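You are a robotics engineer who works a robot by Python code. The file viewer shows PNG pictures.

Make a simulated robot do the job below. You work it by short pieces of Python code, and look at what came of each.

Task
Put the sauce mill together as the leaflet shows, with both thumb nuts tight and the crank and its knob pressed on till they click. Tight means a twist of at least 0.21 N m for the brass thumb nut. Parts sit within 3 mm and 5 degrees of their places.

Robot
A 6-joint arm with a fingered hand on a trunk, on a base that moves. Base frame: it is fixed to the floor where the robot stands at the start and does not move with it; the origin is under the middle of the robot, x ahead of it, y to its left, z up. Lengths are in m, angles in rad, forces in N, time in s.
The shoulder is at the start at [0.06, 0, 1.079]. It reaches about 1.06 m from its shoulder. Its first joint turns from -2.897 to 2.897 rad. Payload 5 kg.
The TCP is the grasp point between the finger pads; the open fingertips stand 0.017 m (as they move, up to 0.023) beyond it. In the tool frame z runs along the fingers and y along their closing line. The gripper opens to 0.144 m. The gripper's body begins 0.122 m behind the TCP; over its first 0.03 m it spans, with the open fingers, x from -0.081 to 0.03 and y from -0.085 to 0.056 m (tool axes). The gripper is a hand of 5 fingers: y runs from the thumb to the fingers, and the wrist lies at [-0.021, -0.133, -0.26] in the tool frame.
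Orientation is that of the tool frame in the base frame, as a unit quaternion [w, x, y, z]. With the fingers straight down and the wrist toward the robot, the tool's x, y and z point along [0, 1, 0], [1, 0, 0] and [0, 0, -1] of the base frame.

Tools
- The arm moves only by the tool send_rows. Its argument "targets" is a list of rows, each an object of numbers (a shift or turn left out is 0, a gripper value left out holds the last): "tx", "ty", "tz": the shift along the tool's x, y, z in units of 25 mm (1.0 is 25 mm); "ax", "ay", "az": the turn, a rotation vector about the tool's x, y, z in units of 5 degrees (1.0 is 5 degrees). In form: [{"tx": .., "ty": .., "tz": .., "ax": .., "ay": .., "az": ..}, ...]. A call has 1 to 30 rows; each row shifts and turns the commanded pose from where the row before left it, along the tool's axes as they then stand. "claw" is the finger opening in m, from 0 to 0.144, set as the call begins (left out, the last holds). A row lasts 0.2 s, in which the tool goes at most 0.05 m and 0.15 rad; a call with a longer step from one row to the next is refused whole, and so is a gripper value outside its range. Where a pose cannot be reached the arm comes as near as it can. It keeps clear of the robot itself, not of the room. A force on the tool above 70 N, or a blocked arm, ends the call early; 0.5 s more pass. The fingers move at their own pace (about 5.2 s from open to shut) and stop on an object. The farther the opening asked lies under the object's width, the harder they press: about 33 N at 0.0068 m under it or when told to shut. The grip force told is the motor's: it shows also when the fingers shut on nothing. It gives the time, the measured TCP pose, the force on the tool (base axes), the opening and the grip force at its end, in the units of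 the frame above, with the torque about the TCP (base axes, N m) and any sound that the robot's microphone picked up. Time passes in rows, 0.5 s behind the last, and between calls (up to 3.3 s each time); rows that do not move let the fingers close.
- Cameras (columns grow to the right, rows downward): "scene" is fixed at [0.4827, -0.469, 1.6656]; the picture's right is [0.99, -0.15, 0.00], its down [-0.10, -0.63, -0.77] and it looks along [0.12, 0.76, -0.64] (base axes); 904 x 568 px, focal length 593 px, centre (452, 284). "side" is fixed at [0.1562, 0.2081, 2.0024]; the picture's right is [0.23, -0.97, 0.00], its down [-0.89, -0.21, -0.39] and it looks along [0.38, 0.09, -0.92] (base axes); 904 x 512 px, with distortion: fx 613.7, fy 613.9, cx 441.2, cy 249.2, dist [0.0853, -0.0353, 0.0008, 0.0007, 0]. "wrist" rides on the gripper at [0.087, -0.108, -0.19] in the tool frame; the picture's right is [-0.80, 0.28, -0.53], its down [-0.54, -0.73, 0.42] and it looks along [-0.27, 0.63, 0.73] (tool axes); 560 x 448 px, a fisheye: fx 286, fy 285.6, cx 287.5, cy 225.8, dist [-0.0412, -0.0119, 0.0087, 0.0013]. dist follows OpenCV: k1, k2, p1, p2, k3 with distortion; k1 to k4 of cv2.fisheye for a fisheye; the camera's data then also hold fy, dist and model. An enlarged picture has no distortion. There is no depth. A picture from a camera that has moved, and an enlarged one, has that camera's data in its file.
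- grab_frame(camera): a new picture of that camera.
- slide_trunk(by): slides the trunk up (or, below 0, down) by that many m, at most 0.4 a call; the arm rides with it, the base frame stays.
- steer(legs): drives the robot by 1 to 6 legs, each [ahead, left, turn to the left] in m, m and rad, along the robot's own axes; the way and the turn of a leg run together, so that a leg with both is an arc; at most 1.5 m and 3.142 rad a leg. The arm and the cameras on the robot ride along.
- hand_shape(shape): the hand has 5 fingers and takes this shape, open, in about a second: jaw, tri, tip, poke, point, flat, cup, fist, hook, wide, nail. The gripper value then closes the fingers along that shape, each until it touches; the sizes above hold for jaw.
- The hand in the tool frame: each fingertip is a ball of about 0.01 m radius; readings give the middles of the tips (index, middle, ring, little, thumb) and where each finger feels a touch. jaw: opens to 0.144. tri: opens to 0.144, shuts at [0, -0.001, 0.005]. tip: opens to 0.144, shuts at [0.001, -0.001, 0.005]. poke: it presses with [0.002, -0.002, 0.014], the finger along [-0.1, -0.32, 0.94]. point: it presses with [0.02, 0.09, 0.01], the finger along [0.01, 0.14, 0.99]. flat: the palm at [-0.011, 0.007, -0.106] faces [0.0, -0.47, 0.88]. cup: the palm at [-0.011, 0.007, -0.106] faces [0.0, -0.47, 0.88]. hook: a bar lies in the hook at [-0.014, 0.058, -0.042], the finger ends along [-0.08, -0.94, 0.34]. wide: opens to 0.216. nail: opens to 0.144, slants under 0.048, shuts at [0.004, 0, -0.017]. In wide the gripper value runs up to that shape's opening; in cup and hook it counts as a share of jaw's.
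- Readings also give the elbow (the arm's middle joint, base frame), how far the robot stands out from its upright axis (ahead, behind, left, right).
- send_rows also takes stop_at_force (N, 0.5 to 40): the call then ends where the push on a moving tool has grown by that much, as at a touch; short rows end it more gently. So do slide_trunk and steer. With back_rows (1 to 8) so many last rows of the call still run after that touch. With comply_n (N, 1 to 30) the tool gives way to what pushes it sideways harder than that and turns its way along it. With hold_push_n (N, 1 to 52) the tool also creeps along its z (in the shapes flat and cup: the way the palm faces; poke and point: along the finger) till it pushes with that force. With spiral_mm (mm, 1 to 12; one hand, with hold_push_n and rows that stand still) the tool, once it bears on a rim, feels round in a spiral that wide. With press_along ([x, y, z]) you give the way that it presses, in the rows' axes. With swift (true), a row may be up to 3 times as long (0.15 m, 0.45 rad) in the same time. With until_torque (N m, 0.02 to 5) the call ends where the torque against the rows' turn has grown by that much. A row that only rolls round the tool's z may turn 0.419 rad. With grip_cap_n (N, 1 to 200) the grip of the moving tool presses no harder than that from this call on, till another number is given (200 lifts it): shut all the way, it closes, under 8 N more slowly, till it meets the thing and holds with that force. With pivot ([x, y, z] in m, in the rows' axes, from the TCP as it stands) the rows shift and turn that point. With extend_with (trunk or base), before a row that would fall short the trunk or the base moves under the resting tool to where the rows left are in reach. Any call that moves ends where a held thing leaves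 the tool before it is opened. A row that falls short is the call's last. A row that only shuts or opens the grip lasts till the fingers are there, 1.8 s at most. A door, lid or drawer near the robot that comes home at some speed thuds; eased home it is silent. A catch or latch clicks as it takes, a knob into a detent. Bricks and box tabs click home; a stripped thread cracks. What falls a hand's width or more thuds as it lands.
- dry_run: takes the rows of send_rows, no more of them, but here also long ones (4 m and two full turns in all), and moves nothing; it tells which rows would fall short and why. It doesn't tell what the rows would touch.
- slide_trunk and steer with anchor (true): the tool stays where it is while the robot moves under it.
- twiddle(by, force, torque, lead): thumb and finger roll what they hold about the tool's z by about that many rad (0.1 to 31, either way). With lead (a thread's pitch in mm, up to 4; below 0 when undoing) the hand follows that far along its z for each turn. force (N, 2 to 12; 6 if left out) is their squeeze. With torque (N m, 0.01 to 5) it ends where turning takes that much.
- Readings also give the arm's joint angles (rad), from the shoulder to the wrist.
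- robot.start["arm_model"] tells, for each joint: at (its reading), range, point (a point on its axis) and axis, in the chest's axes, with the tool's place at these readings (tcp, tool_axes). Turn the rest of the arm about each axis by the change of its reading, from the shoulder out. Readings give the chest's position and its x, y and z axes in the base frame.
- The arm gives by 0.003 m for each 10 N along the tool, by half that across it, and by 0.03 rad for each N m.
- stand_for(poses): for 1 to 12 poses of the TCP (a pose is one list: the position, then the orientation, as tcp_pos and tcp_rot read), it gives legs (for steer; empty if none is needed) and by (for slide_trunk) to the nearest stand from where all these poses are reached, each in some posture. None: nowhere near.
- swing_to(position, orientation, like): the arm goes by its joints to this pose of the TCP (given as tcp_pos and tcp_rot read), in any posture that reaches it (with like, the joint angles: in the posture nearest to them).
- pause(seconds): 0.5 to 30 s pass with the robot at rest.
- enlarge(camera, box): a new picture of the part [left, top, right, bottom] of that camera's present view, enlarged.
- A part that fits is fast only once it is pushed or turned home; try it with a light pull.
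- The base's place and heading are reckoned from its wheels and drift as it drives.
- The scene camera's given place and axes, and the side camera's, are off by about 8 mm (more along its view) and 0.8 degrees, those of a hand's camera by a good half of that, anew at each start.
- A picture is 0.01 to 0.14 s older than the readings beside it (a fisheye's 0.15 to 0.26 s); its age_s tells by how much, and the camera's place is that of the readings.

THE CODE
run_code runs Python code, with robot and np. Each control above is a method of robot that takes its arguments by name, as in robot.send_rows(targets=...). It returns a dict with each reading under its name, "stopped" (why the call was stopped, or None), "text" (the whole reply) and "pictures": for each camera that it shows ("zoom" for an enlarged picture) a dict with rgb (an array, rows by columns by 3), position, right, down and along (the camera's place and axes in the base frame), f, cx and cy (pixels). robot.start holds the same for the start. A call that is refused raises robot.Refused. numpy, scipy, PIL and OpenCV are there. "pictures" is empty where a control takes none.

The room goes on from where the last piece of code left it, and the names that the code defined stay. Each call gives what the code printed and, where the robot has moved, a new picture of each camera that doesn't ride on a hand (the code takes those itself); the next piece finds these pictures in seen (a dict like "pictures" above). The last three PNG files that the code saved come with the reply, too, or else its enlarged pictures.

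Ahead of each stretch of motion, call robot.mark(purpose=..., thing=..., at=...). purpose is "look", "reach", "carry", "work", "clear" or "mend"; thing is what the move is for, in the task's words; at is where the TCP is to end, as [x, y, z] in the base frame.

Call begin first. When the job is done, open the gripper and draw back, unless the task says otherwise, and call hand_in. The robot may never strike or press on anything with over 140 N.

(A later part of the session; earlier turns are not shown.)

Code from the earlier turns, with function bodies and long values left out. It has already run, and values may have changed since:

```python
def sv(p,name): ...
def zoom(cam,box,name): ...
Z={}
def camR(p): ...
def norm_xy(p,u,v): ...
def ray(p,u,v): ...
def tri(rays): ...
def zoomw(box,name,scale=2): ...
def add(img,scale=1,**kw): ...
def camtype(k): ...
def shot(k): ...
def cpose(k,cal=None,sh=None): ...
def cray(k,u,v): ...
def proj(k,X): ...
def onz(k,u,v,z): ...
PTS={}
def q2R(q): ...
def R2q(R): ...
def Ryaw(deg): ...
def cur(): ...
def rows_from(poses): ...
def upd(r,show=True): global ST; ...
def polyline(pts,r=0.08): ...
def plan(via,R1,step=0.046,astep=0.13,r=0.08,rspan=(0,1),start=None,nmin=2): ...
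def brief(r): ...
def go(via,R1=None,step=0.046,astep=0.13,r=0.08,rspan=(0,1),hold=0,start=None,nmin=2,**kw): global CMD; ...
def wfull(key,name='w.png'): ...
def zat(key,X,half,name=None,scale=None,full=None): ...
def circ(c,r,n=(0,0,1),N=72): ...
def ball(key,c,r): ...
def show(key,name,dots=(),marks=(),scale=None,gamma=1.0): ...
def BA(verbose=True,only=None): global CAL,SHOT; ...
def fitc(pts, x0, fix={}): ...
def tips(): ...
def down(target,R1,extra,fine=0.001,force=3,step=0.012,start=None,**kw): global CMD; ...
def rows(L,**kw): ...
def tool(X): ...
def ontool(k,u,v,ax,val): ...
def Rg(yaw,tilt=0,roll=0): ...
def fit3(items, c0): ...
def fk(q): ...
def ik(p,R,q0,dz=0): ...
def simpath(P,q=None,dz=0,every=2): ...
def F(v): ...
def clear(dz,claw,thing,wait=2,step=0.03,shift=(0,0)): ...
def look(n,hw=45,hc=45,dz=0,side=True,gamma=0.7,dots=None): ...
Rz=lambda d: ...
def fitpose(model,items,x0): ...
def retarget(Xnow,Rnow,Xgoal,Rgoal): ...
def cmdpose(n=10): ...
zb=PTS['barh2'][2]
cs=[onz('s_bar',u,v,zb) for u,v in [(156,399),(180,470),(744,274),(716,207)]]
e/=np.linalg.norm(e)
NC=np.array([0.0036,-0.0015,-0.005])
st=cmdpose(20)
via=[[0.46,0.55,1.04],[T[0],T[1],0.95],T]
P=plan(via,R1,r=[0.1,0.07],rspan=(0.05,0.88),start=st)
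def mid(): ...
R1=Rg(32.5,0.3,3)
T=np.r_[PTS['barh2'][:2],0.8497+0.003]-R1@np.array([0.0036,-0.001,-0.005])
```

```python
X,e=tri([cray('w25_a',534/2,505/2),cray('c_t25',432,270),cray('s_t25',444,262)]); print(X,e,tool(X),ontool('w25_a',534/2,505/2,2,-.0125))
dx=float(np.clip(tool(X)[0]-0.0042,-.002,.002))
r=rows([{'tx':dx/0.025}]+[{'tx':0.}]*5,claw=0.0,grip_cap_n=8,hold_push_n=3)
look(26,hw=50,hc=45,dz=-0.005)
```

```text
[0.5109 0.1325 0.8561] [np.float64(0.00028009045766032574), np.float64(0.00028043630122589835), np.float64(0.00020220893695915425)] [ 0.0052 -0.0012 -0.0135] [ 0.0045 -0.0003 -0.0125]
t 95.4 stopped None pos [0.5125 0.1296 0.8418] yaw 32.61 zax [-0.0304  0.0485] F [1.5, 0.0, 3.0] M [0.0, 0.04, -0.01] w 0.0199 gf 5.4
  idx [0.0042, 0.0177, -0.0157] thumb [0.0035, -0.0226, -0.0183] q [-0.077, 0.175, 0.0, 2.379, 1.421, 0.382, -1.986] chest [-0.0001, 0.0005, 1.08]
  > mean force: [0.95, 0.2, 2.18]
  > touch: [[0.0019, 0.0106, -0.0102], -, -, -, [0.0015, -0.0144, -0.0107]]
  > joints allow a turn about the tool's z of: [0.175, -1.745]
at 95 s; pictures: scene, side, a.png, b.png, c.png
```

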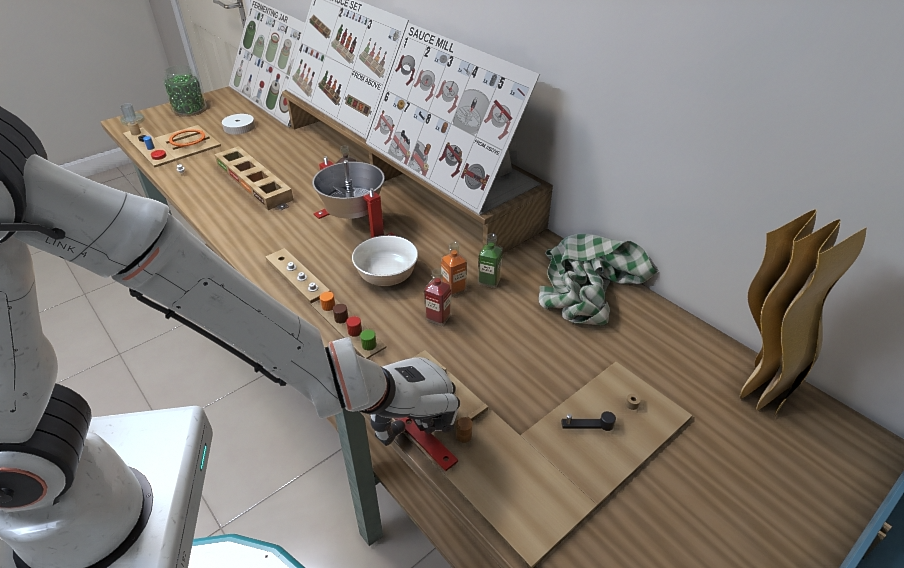

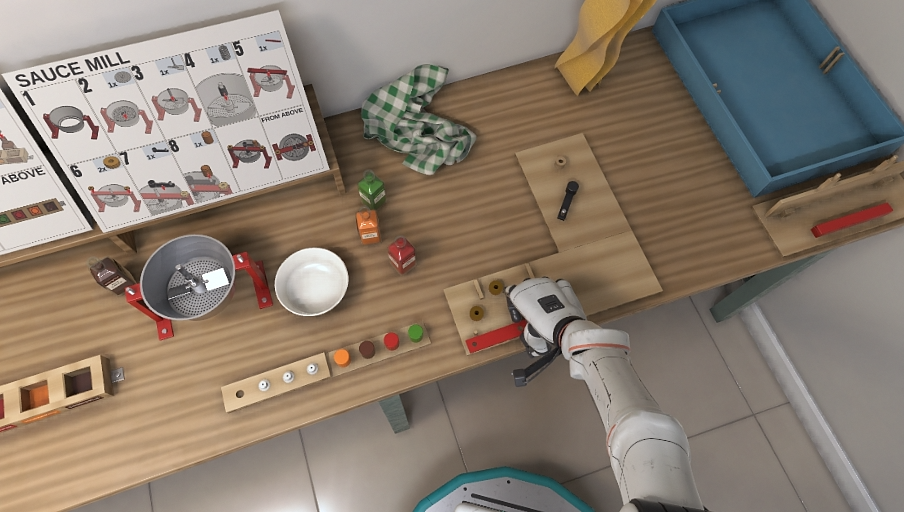

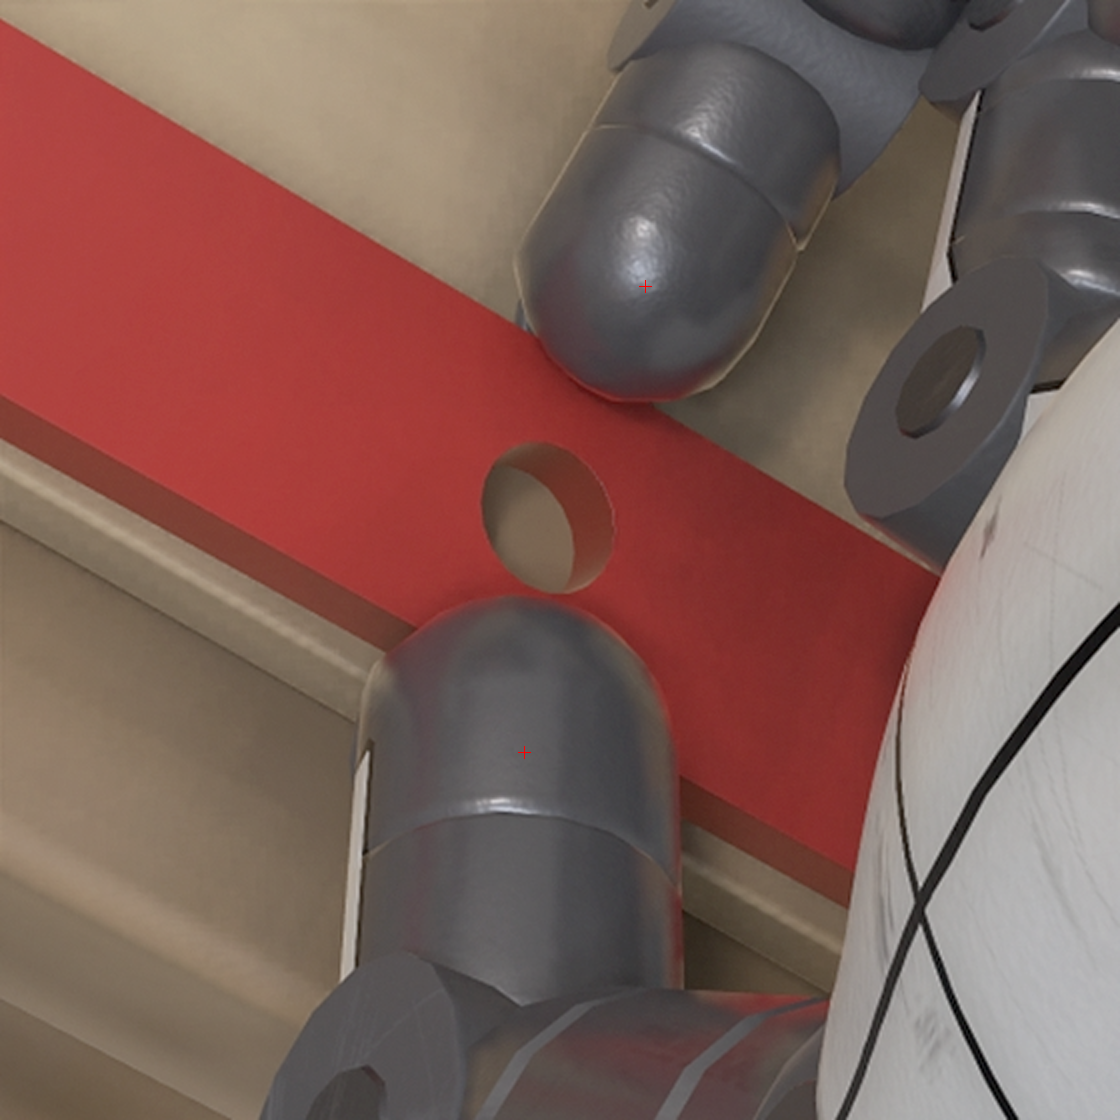

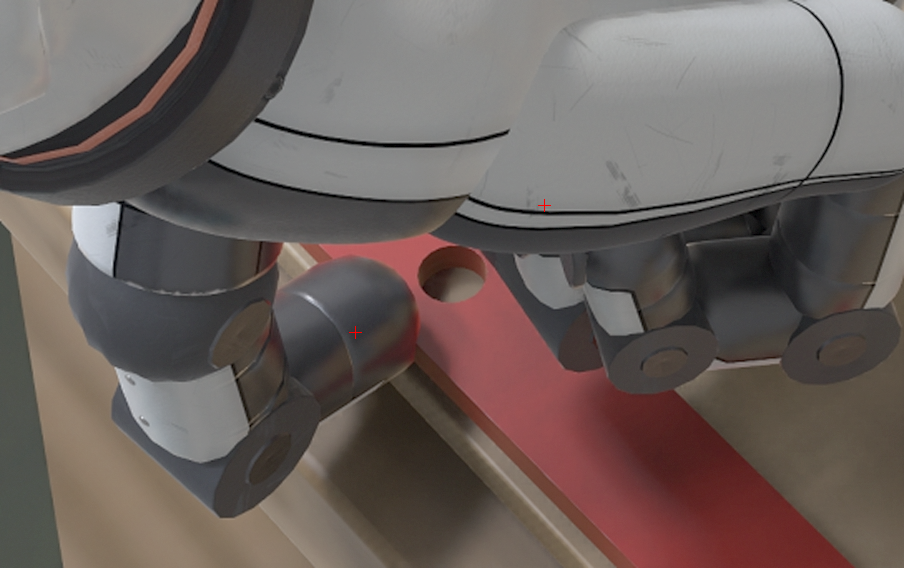

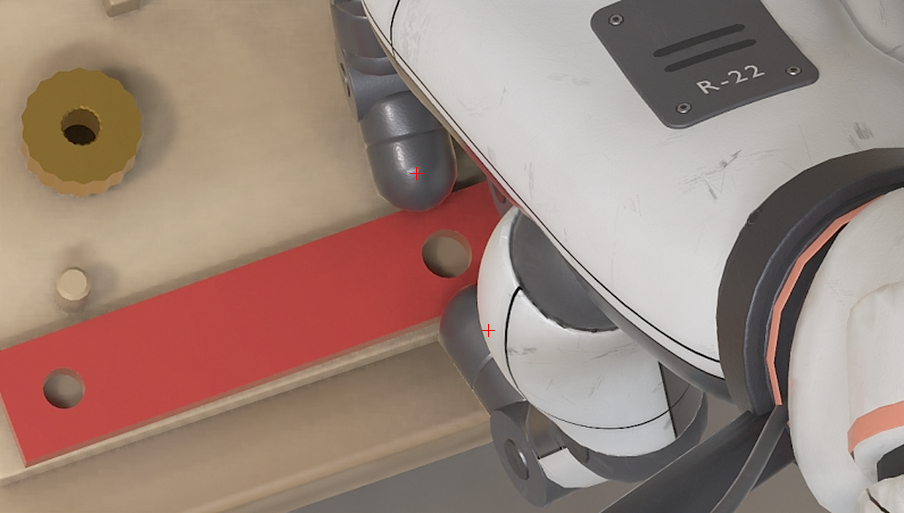

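```python
robot.mark(purpose='carry',thing='cross bar',at=[0.437,0.729,0.966])
p,R=cur()
r=go([p+[0,0,0.022]],R,step=0.006,hold=3)
look(27,hw=110,hc=70,dz=-0.005)
```

```text
t 97.4 stopped None pos [0.5124 0.1311 0.8634] yaw 32.61 zax [-0.0296  0.0458] F [-0.1, 0.3, -0.4] M [-0.03, -0.01, -0.01] w 0.0157 gf 7.5
  idx [0.0047, 0.0184, -0.0148] thumb [0.0027, -0.0232, -0.0169] q [-0.079, 0.119, 0.0, 2.374, 1.237, 0.393, -1.798] chest [-0.0, 0.0005, 1.08]
  > mean force: [-0.47, -0.16, -0.81]
  > touch: [[-0.0026, 0.0115, -0.0067], -, -, -, [-0.0023, -0.0145, -0.0058]]
  > joints allow a turn about the tool's z of: [0.175, -1.745]
  rows 9 err [-0.0001  0.0015 -0.0004]
at 97 s; pictures: scene, side, a.png, b.png, c.png
```

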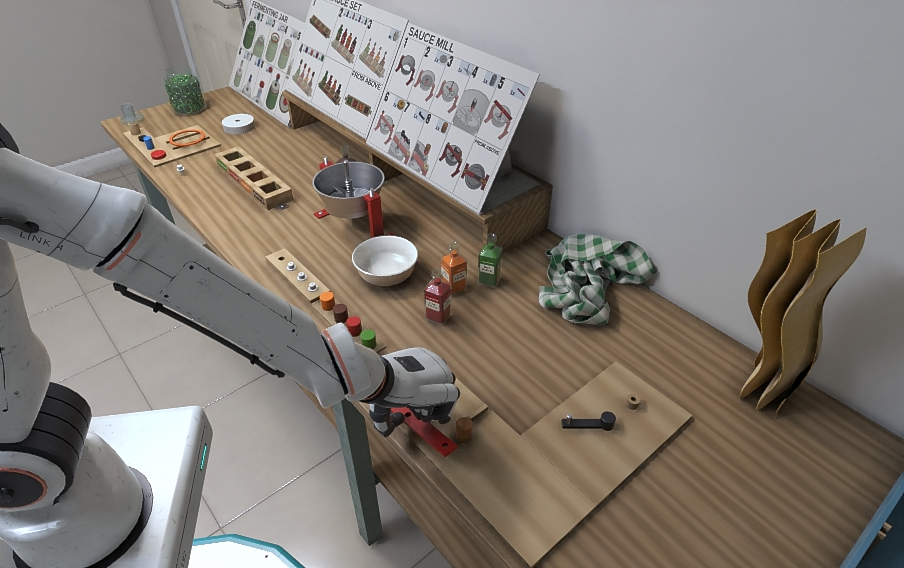

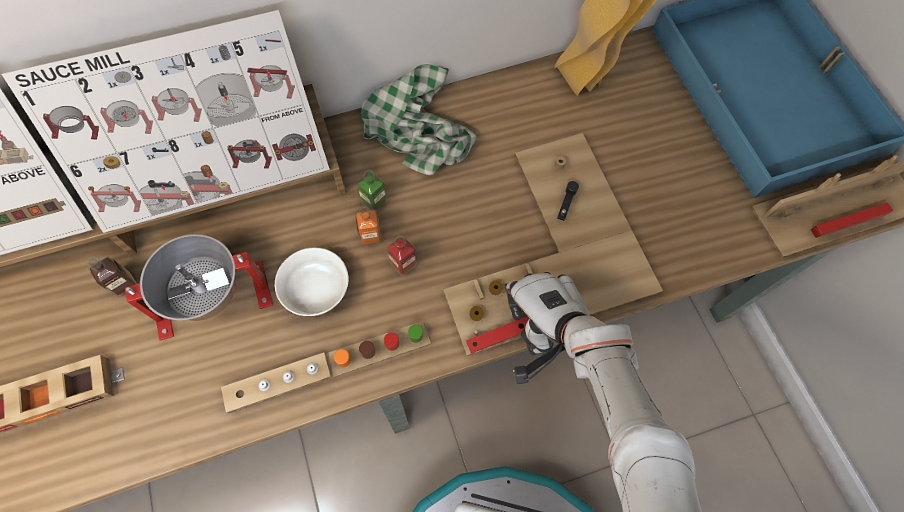

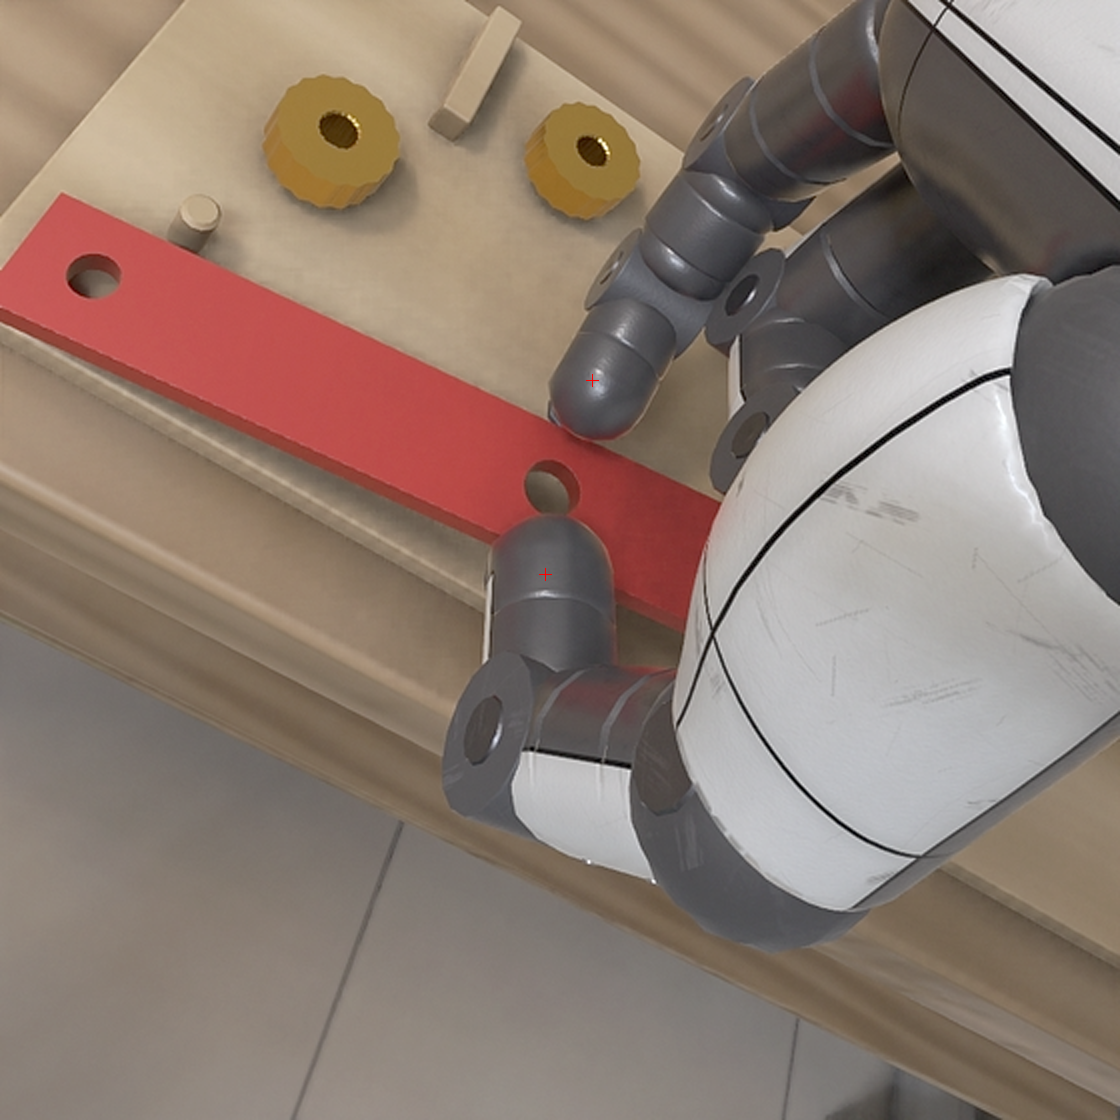

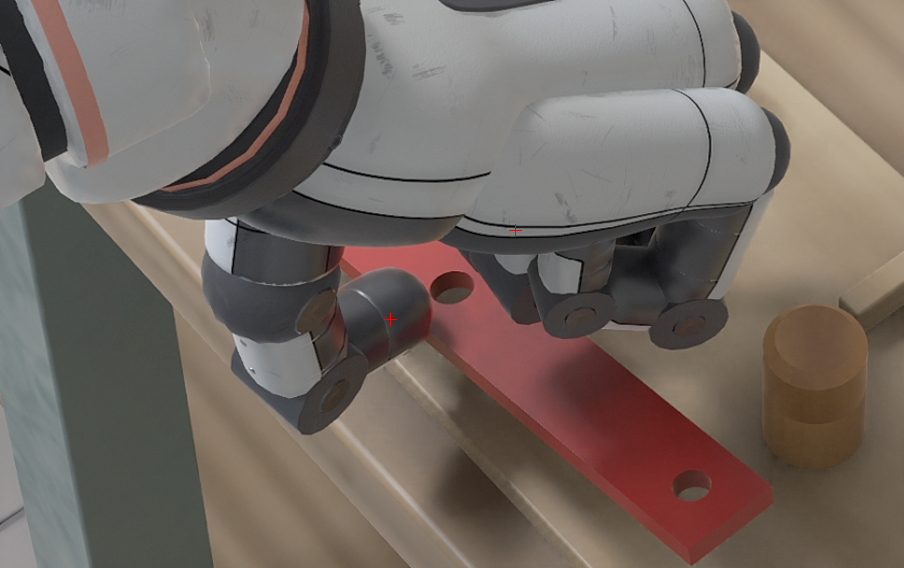

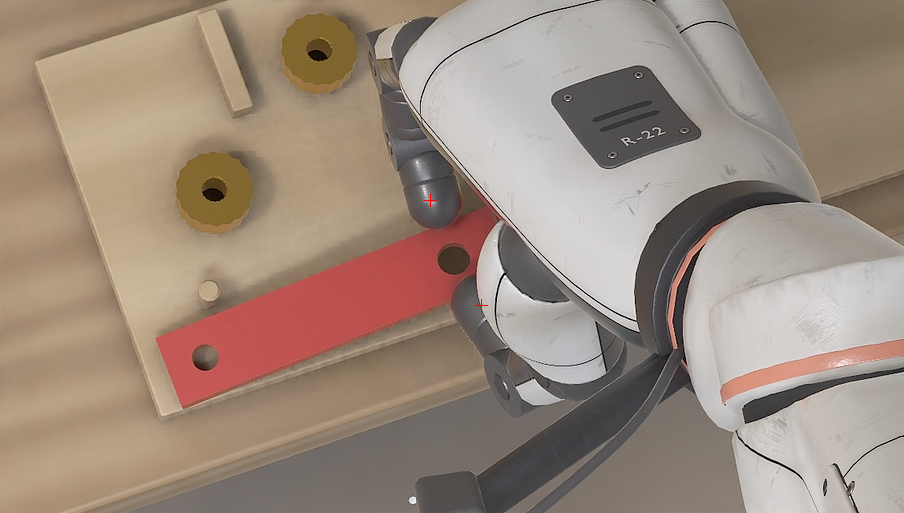

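```python
BM={'h1':np.array([-.094,0,0]),'h2':np.zeros(3),'h3':np.array([.094,0,0]),'lf':np.array([-.108,-.013,0]),'lb':np.array([-.108,.013,0]),'rf':np.array([.108,-.013,0]),'rb':np.array([.108,.013,0])}
o,Rm=fitpose(BM,[('w27_a',2,dict(h1=(93,276),h2=(553,488),lb=(62,193))),('c_t27',1,dict(h2=(452,287),h3=(692,486),rb=(773,490),rf=(691,548))),('s_t27',1,dict(h1=(205,357),h2=(454,258),lb=(156,337),lf=(181,406)))],[.51,.132,.877,-57])
p,R=cur(); print(tool(o))
for c in ([-0.0026,0.0115,-0.0067],[-0.0023,-0.0145,-0.0058],[0.0045,0.018,-0.0158],[0.003,-0.0228,-0.0176]): print(Rm.T@(p+R@np.array(c)-o))
print('ends',o+Rm@[-.108,-.013,-.006],o+Rm@[-.108,.013,-.006],o+Rm@[.108,0,-.006])
look(28,hw=30,hc=30,dz=-0.008,side=False,gamma=.6)
```

```text
pos [0.5086 0.132  0.8728] axis tilt deg [-2.2765 10.7041] yaw -57.5 res 0.0011
[ 0.0033 -0.0027 -0.0092]
[ 0.0052  0.0144 -0.0029]
[ 0.0046 -0.0115 -0.0054]
[0.0005 0.0202 0.008 ]
[ 0.0022 -0.0206  0.0067]
ends [0.4402 0.2133 0.8484] [0.4622 0.2271 0.8467] [0.5665 0.0416 0.8862]
at 97 s; pictures: a.png, b.png
```

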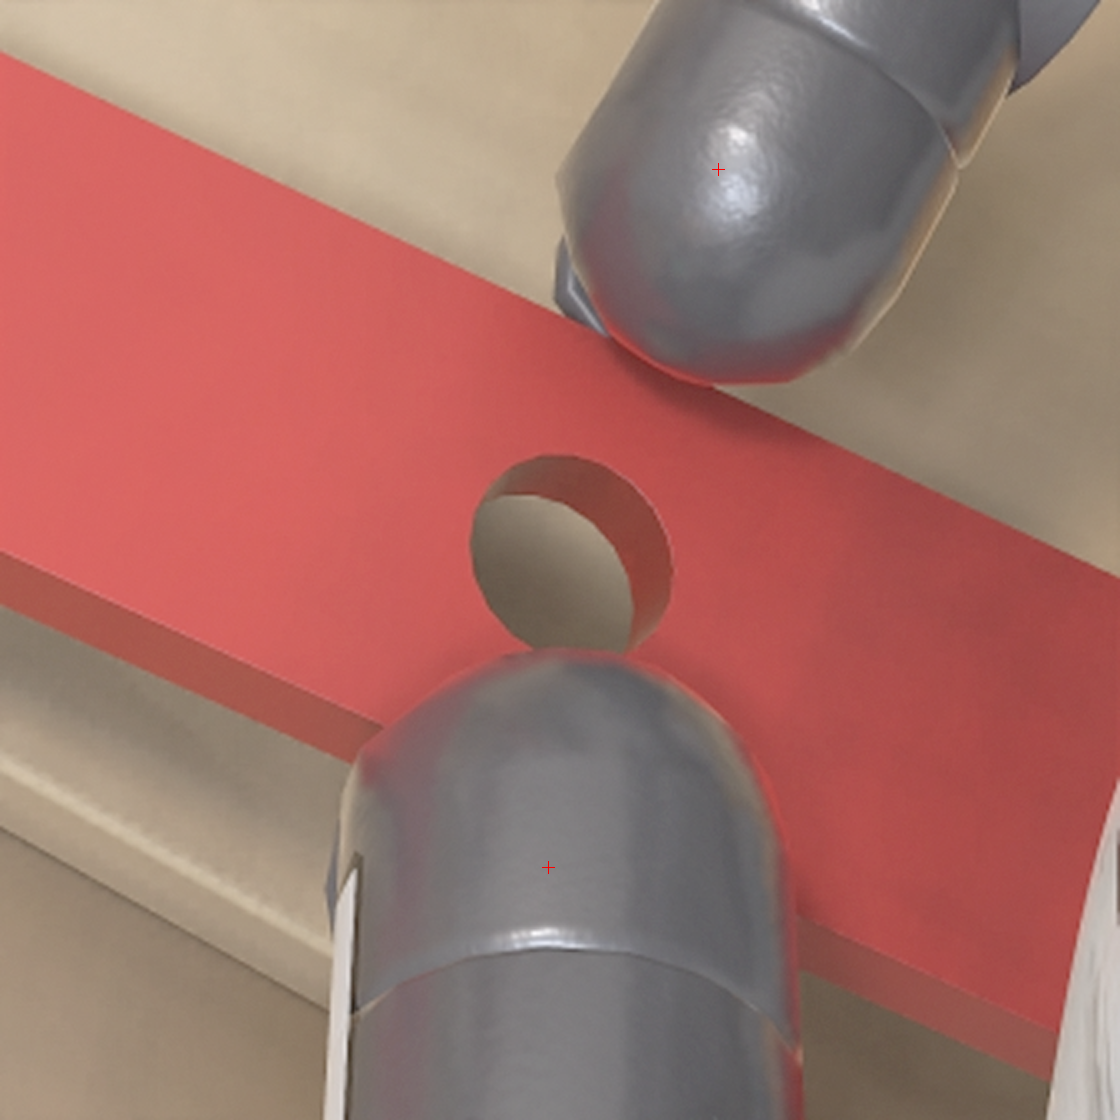

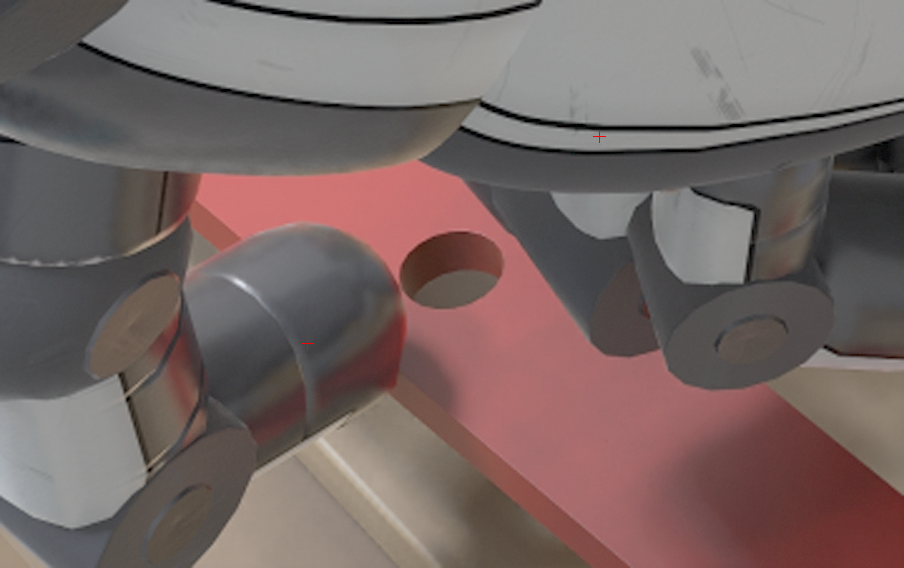

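```python
u=np.array([-0.537,0.843,0]); nrm=np.array([0.843,0.537,0])
print('edge along',(PTS['b1_c1']-o)@u,'capG',(PTS['capG']-o)@u,(PTS['capG']-o)@nrm)
cb,_=tri([cray('s_caps',867,161),cray('c_caps',638,536)]); print('caps board corner',cb,(cb-o)@u,(cb-o)@nrm)
te=onz('s_caps',700,367,0.841); print('table edge',(te-o)@u,(te-o)@nrm)
p,R=cur(); T=p+u*0.132+nrm*0.001
robot.mark(purpose='mend',thing='cross bar',at=F(T-[0,0,0.028]))
via=[p+u*0.02+[0,0,0.004],T+[0,0,0.004],T-[0,0,0.006]]
P=plan(via,R,step=0.016,r=[0.01,0.01]); q=simpath(P+[(T-[0,0,.03],R)],every=4)
r=go(via,R,step=0.016,r=[0.01,0.01])
look(29,hw=130,hc=70,dz=-0.005)
```

```text
edge along 0.11354893282791566 capG 0.1930481324760493 0.054883576031927436
caps board corner [0.4434 0.2929 0.8467] 0.17064299829856958 0.03138029439677928
table edge 0.27438947358025223 -0.03373669676348708
0 [0.512 0.131 0.863] [-0.08  0.13  2.37  1.25  0.39 -1.81] 0.0
4 [0.496 0.157 0.867] [-0.16  0.08  2.41  1.29  0.34 -1.76] 0.0
8 [0.463 0.209 0.867] [-0.33  0.04  2.47  1.44  0.21 -1.71] 0.0
12 [0.442 0.243 0.86 ] [-0.45  0.04  2.49  1.75  0.14 -1.88] 0.0
14 [0.442 0.243 0.833] [-0.45  0.12  2.49  2.29  0.18 -2.45] 0.0
t 101.0 stopped None pos [0.4418 0.2428 0.8556] yaw 32.62 zax [-0.0341  0.046 ] F [0.5, 0.4, 0.0] M [0.0, 0.02, -0.02] w 0.0157 gf 8.1
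  idx [0.0047, 0.0184, -0.0148] thumb [0.0027, -0.0232, -0.0169] q [-0.45, 0.047, 0.0, 2.489, 1.806, 0.14, -1.939] chest [-0.0002, 0.0009, 1.08]
  > touch: [[-0.0021, 0.0111, -0.0071], -, -, -, [-0.0023, -0.0145, -0.0065]]
  > joints allow a turn about the tool's z of: [0.0, -1.92]
  rows 13 err [-0.0006 -0.0001 -0.0018]
at 101 s; pictures: scene, side, a.png, b.png, c.png
```

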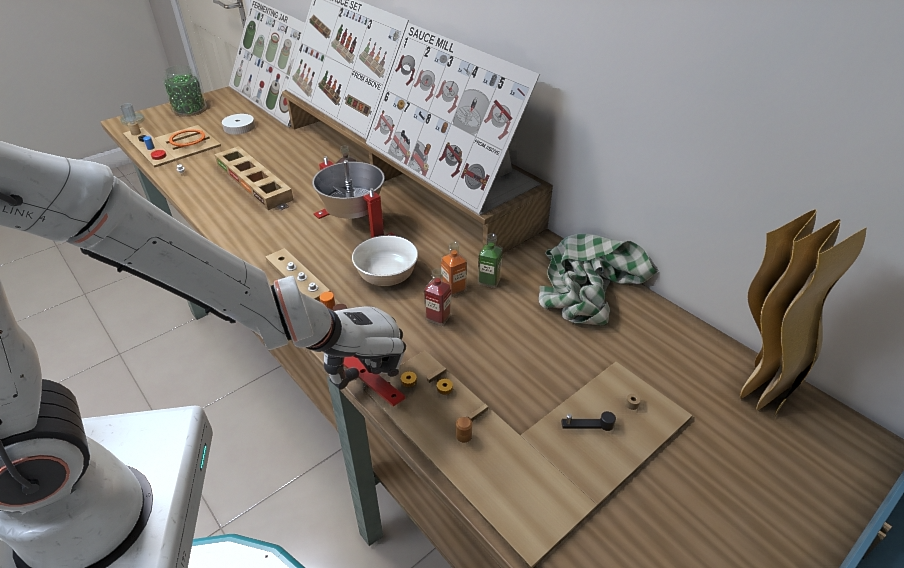

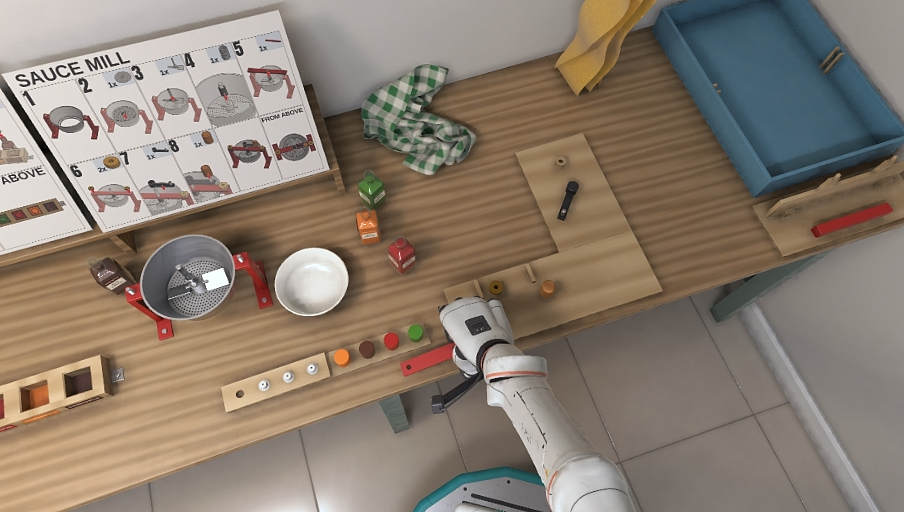

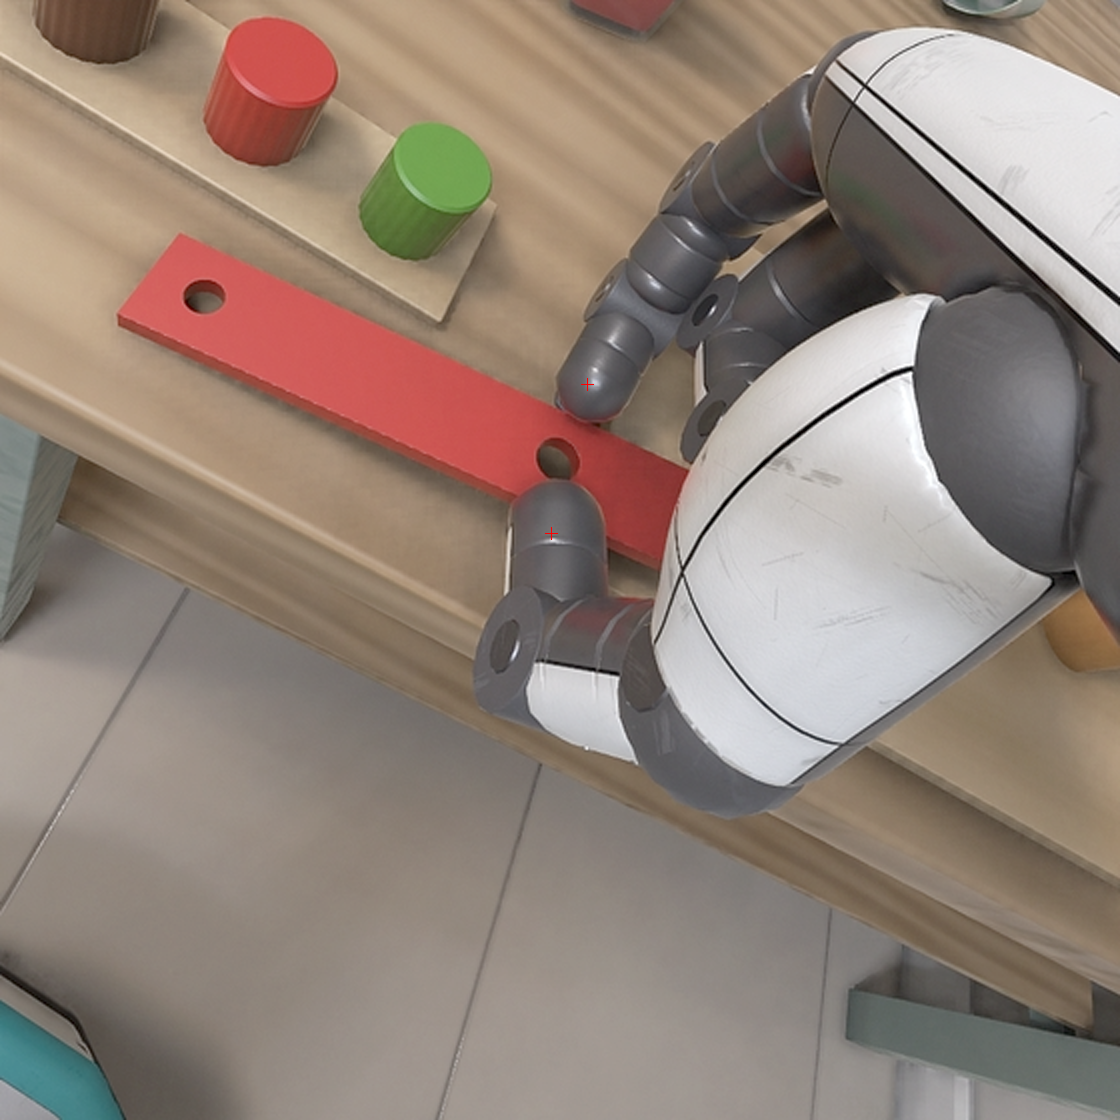

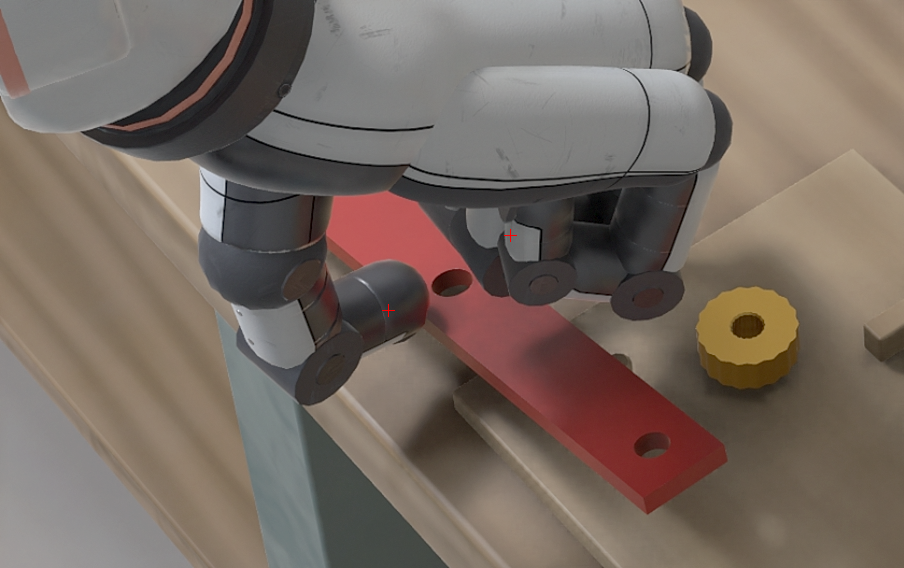

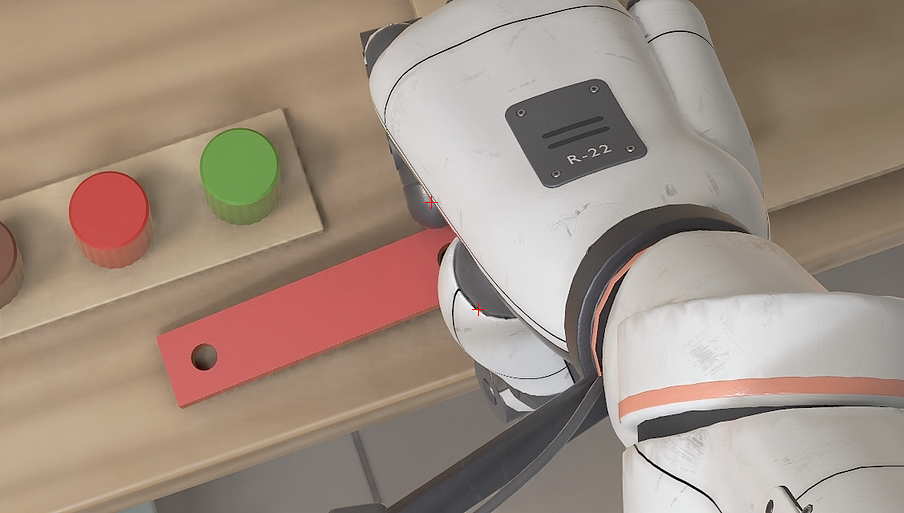

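```python
o,Rm=fitpose(BM,[('w29_a',2,dict(h1=(204,297),h2=(558,458),lb=(180,233),lf=(118,314))),('c_t29',1,dict(h2=(452,282),h3=(652,445),rb=(725,447),rf=(645,500))),('s_t29',1,dict(h1=(204,357),lb=(157,337),lf=(180,406)))],[.44,.24,.865,-57])
print(tool(o),'peg in bar frame',Rm.T@(PTS['peg']-o),'edge',(PTS['b1_c1']-o)@u)
assert (Rm.T@(PTS['peg']-o))[1]>0.018
p,R=cur()
r=down(p-[0,0,0.008],R,0.005,force=2.5,step=0.003)
r=rows([{'tx':0.}]*2,claw=0.034)
look(30,hw=130,hc=70,dz=-0.005)
```

```text
pos [0.4386 0.2443 0.8662] axis tilt deg [-5.2235  8.7197] yaw -57.2 res 0.00072
[ 0.0036 -0.002  -0.0104] peg in bar frame [ 0.047   0.0195 -0.0137] edge -0.018723397792153335
t 103.7 stopped stopped in row 9: the force on the tool changed by as much as was asked; the commanded pose now lies on the row's line, as far along as the tool got pos [0.4428 0.2415 0.8445] yaw 32.61 zax [-0.0286  0.0476] F [0.0, 0.3, 0.2] M [-0.02, -0.03, -0.01] w 0.0157 gf 7.9
  idx [0.0047, 0.0184, -0.0148] thumb [0.0027, -0.0232, -0.0169] q [-0.447, 0.082, 0.0, 2.494, 2.075, 0.161, -2.225] chest [-0.0003, 0.0009, 1.08]
  > touch: [[-0.0011, 0.0109, -0.0068], -, -, -, [-0.0028, -0.015, -0.0063]]
  > joints allow a turn about the tool's z of: [0.0, 0.0]
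  > stopped in row 9: the force on the tool changed by as much as was asked; the commanded pose now lies on the row's line, as far along as the tool got
  rows 9 rel target [ 0.001  -0.0013 -0.0031] tips [0.4562 0.2547 0.8596] [0.4223 0.2305 0.8615]
t 105.3 stopped None pos [0.4429 0.2414 0.8442] yaw 32.62 zax [-0.0314  0.0468] F [0.6, -0.1, 0.1] M [0.0, 0.02, 0.01] w 0.0339 gf 0.1
  idx [0.0024, 0.0264, -0.0156] thumb [0.0033, -0.0276, -0.0173] q [-0.447, 0.082, 0.0, 2.494, 2.077, 0.161, -2.227] chest [-0.0003, 0.0009, 1.08]
  > mean force: [0.04, 0.28, -0.06]
  > joints allow a turn about the tool's z of: [0.0, 0.0]
at 105 s; pictures: scene, side, a.png, b.png, c.png
```

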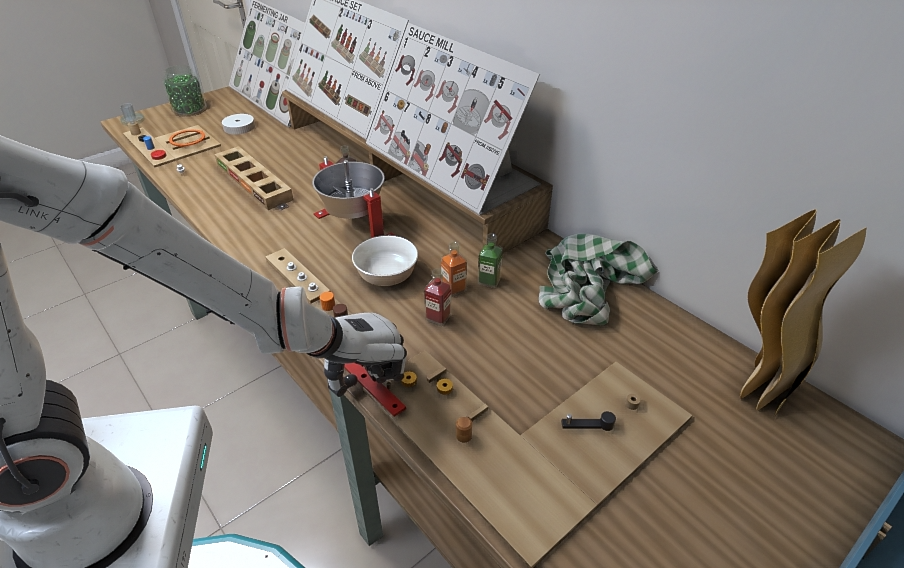

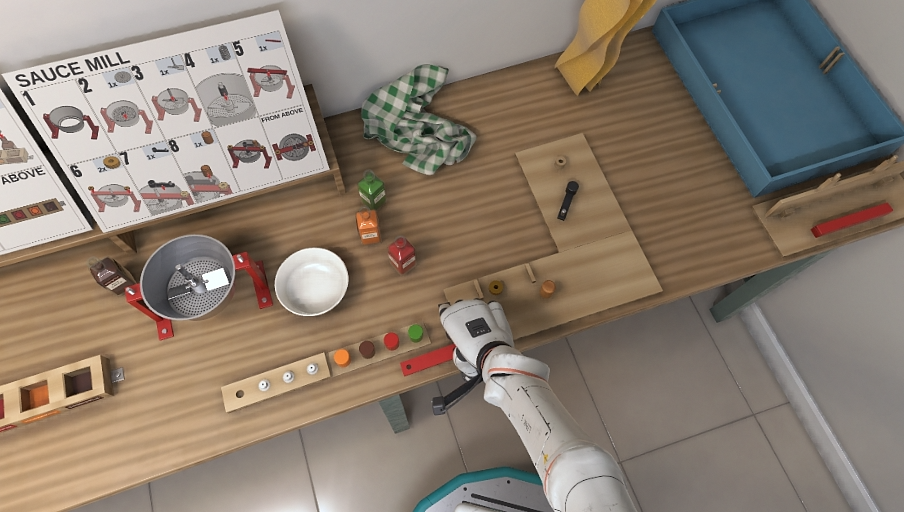

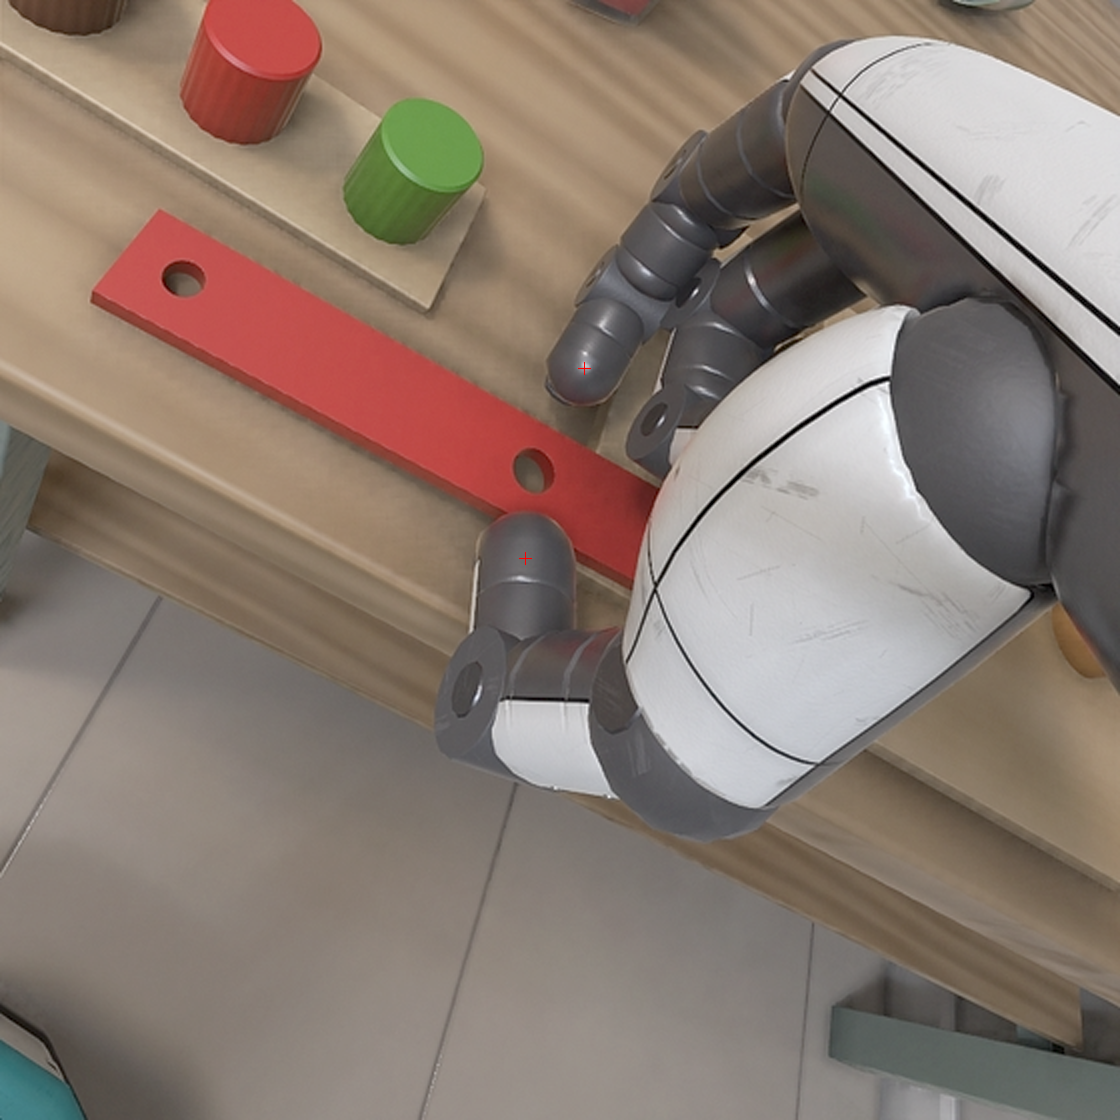

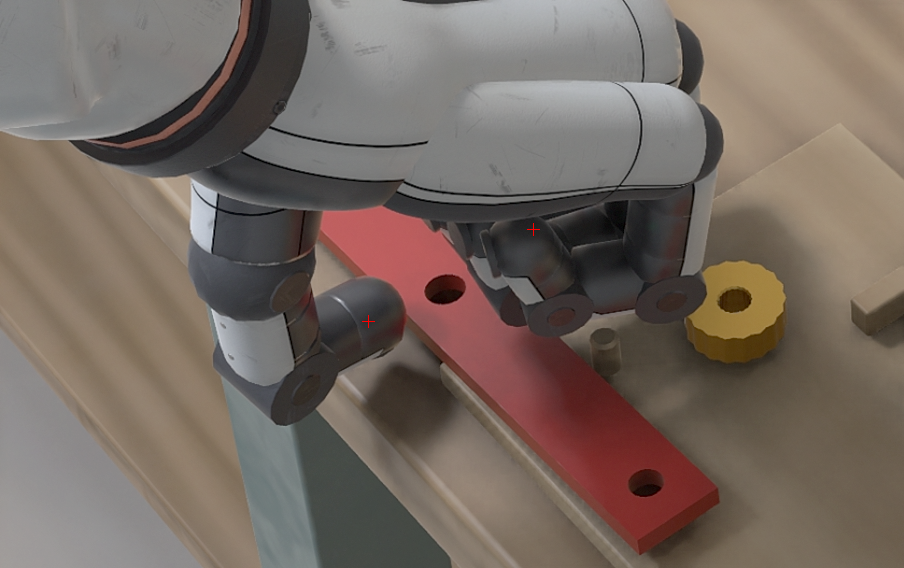

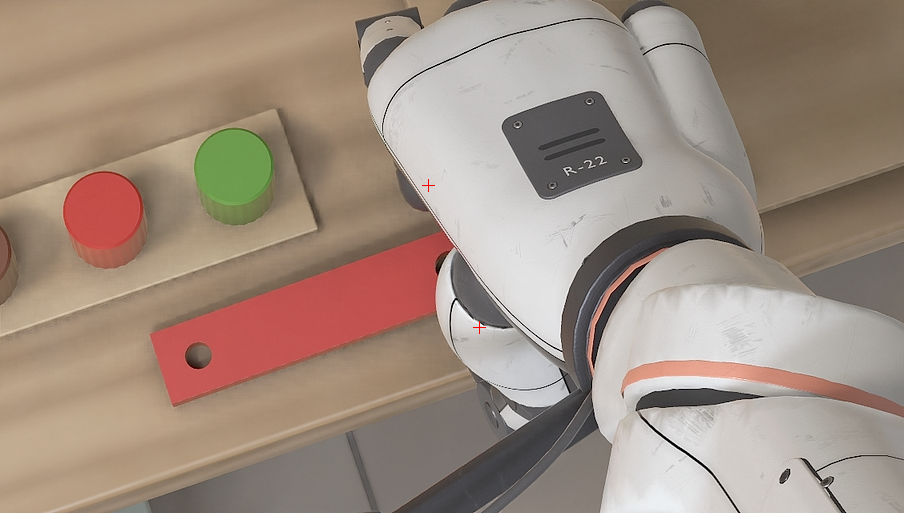

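```python
o,Rm=fitpose(BM,[('w30_a',2,dict(h1=(183,279),h2=(533,470),lb=(160,208),lf=(93,292))),('c_t30',1,dict(h2=(445,290),h3=(645,483),rb=(720,489),rf=(638,542))),('s_t30',1,dict(h1=(198,355),lb=(150,335),lf=(174,405)))],[.44,.24,.865,-57])
print(tool(o))
p,R=cur()
r=down(p-[0,0,0.006],R,0.005,force=2.5,step=0.003)
print('hole in tool',tool(o))
dx=float(np.clip(tool(o)[0]-0.0042,-.0015,.0015))
r=rows([{'tx':dx/0.025*0.7}]+[{'tx':0.}]*5,claw=0.0,grip_cap_n=12)
look(31,hw=50,hc=45,dz=0,side=False)
```

```text
pos [0.4391 0.2429 0.8535] axis tilt deg [-3.0661  3.1069] yaw -58.0 res 0.00076
[ 0.0039 -0.0024 -0.0091]
t 107.5 stopped None pos [0.4423 0.2409 0.8347] yaw 32.61 zax [-0.0304  0.0485] F [1.3, -0.2, 1.5] M [0.03, -0.01, 0.03] w 0.0346 gf 0.0
  idx [0.0024, 0.0264, -0.0156] thumb [0.0033, -0.0276, -0.0173] q [-0.445, 0.112, 0.0, 2.498, 2.244, 0.185, -2.409] chest [-0.0003, 0.0009, 1.08]
  > touch: [[0.0073, 0.021, -0.0062], -, -, -, -]
  > joints allow a turn about the tool's z of: [0.0, 0.0]
  rows 9 rel target [-0.0006 -0.0005 -0.0035] tips [0.4637 0.2564 0.8504] [0.4178 0.228  0.8521]
hole in tool [ 0.0045 -0.0016 -0.0186]
t 109.7 stopped None pos [0.4423 0.2408 0.8346] yaw 32.61 zax [-0.0286  0.0476] F [-0.5, 0.1, 0.5] M [0.0, 0.01, 0.01] w 0.0205 gf 12.0
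  idx [0.0041, 0.0202, -0.016] thumb [0.0035, -0.0216, -0.0179] q [-0.445, 0.112, 0.0, 2.498, 2.246, 0.185, -2.41] chest [-0.0003, 0.0009, 1.08]
  > mean force: [-0.34, 0.05, 0.38]
  > touch: [[0.0037, 0.0118, -0.0163], -, -, -, [0.0036, -0.0141, -0.0181]]
  > joints allow a turn about the tool's z of: [0.0, 0.0]
at 110 s; pictures: scene, side, a.png, b.png
```

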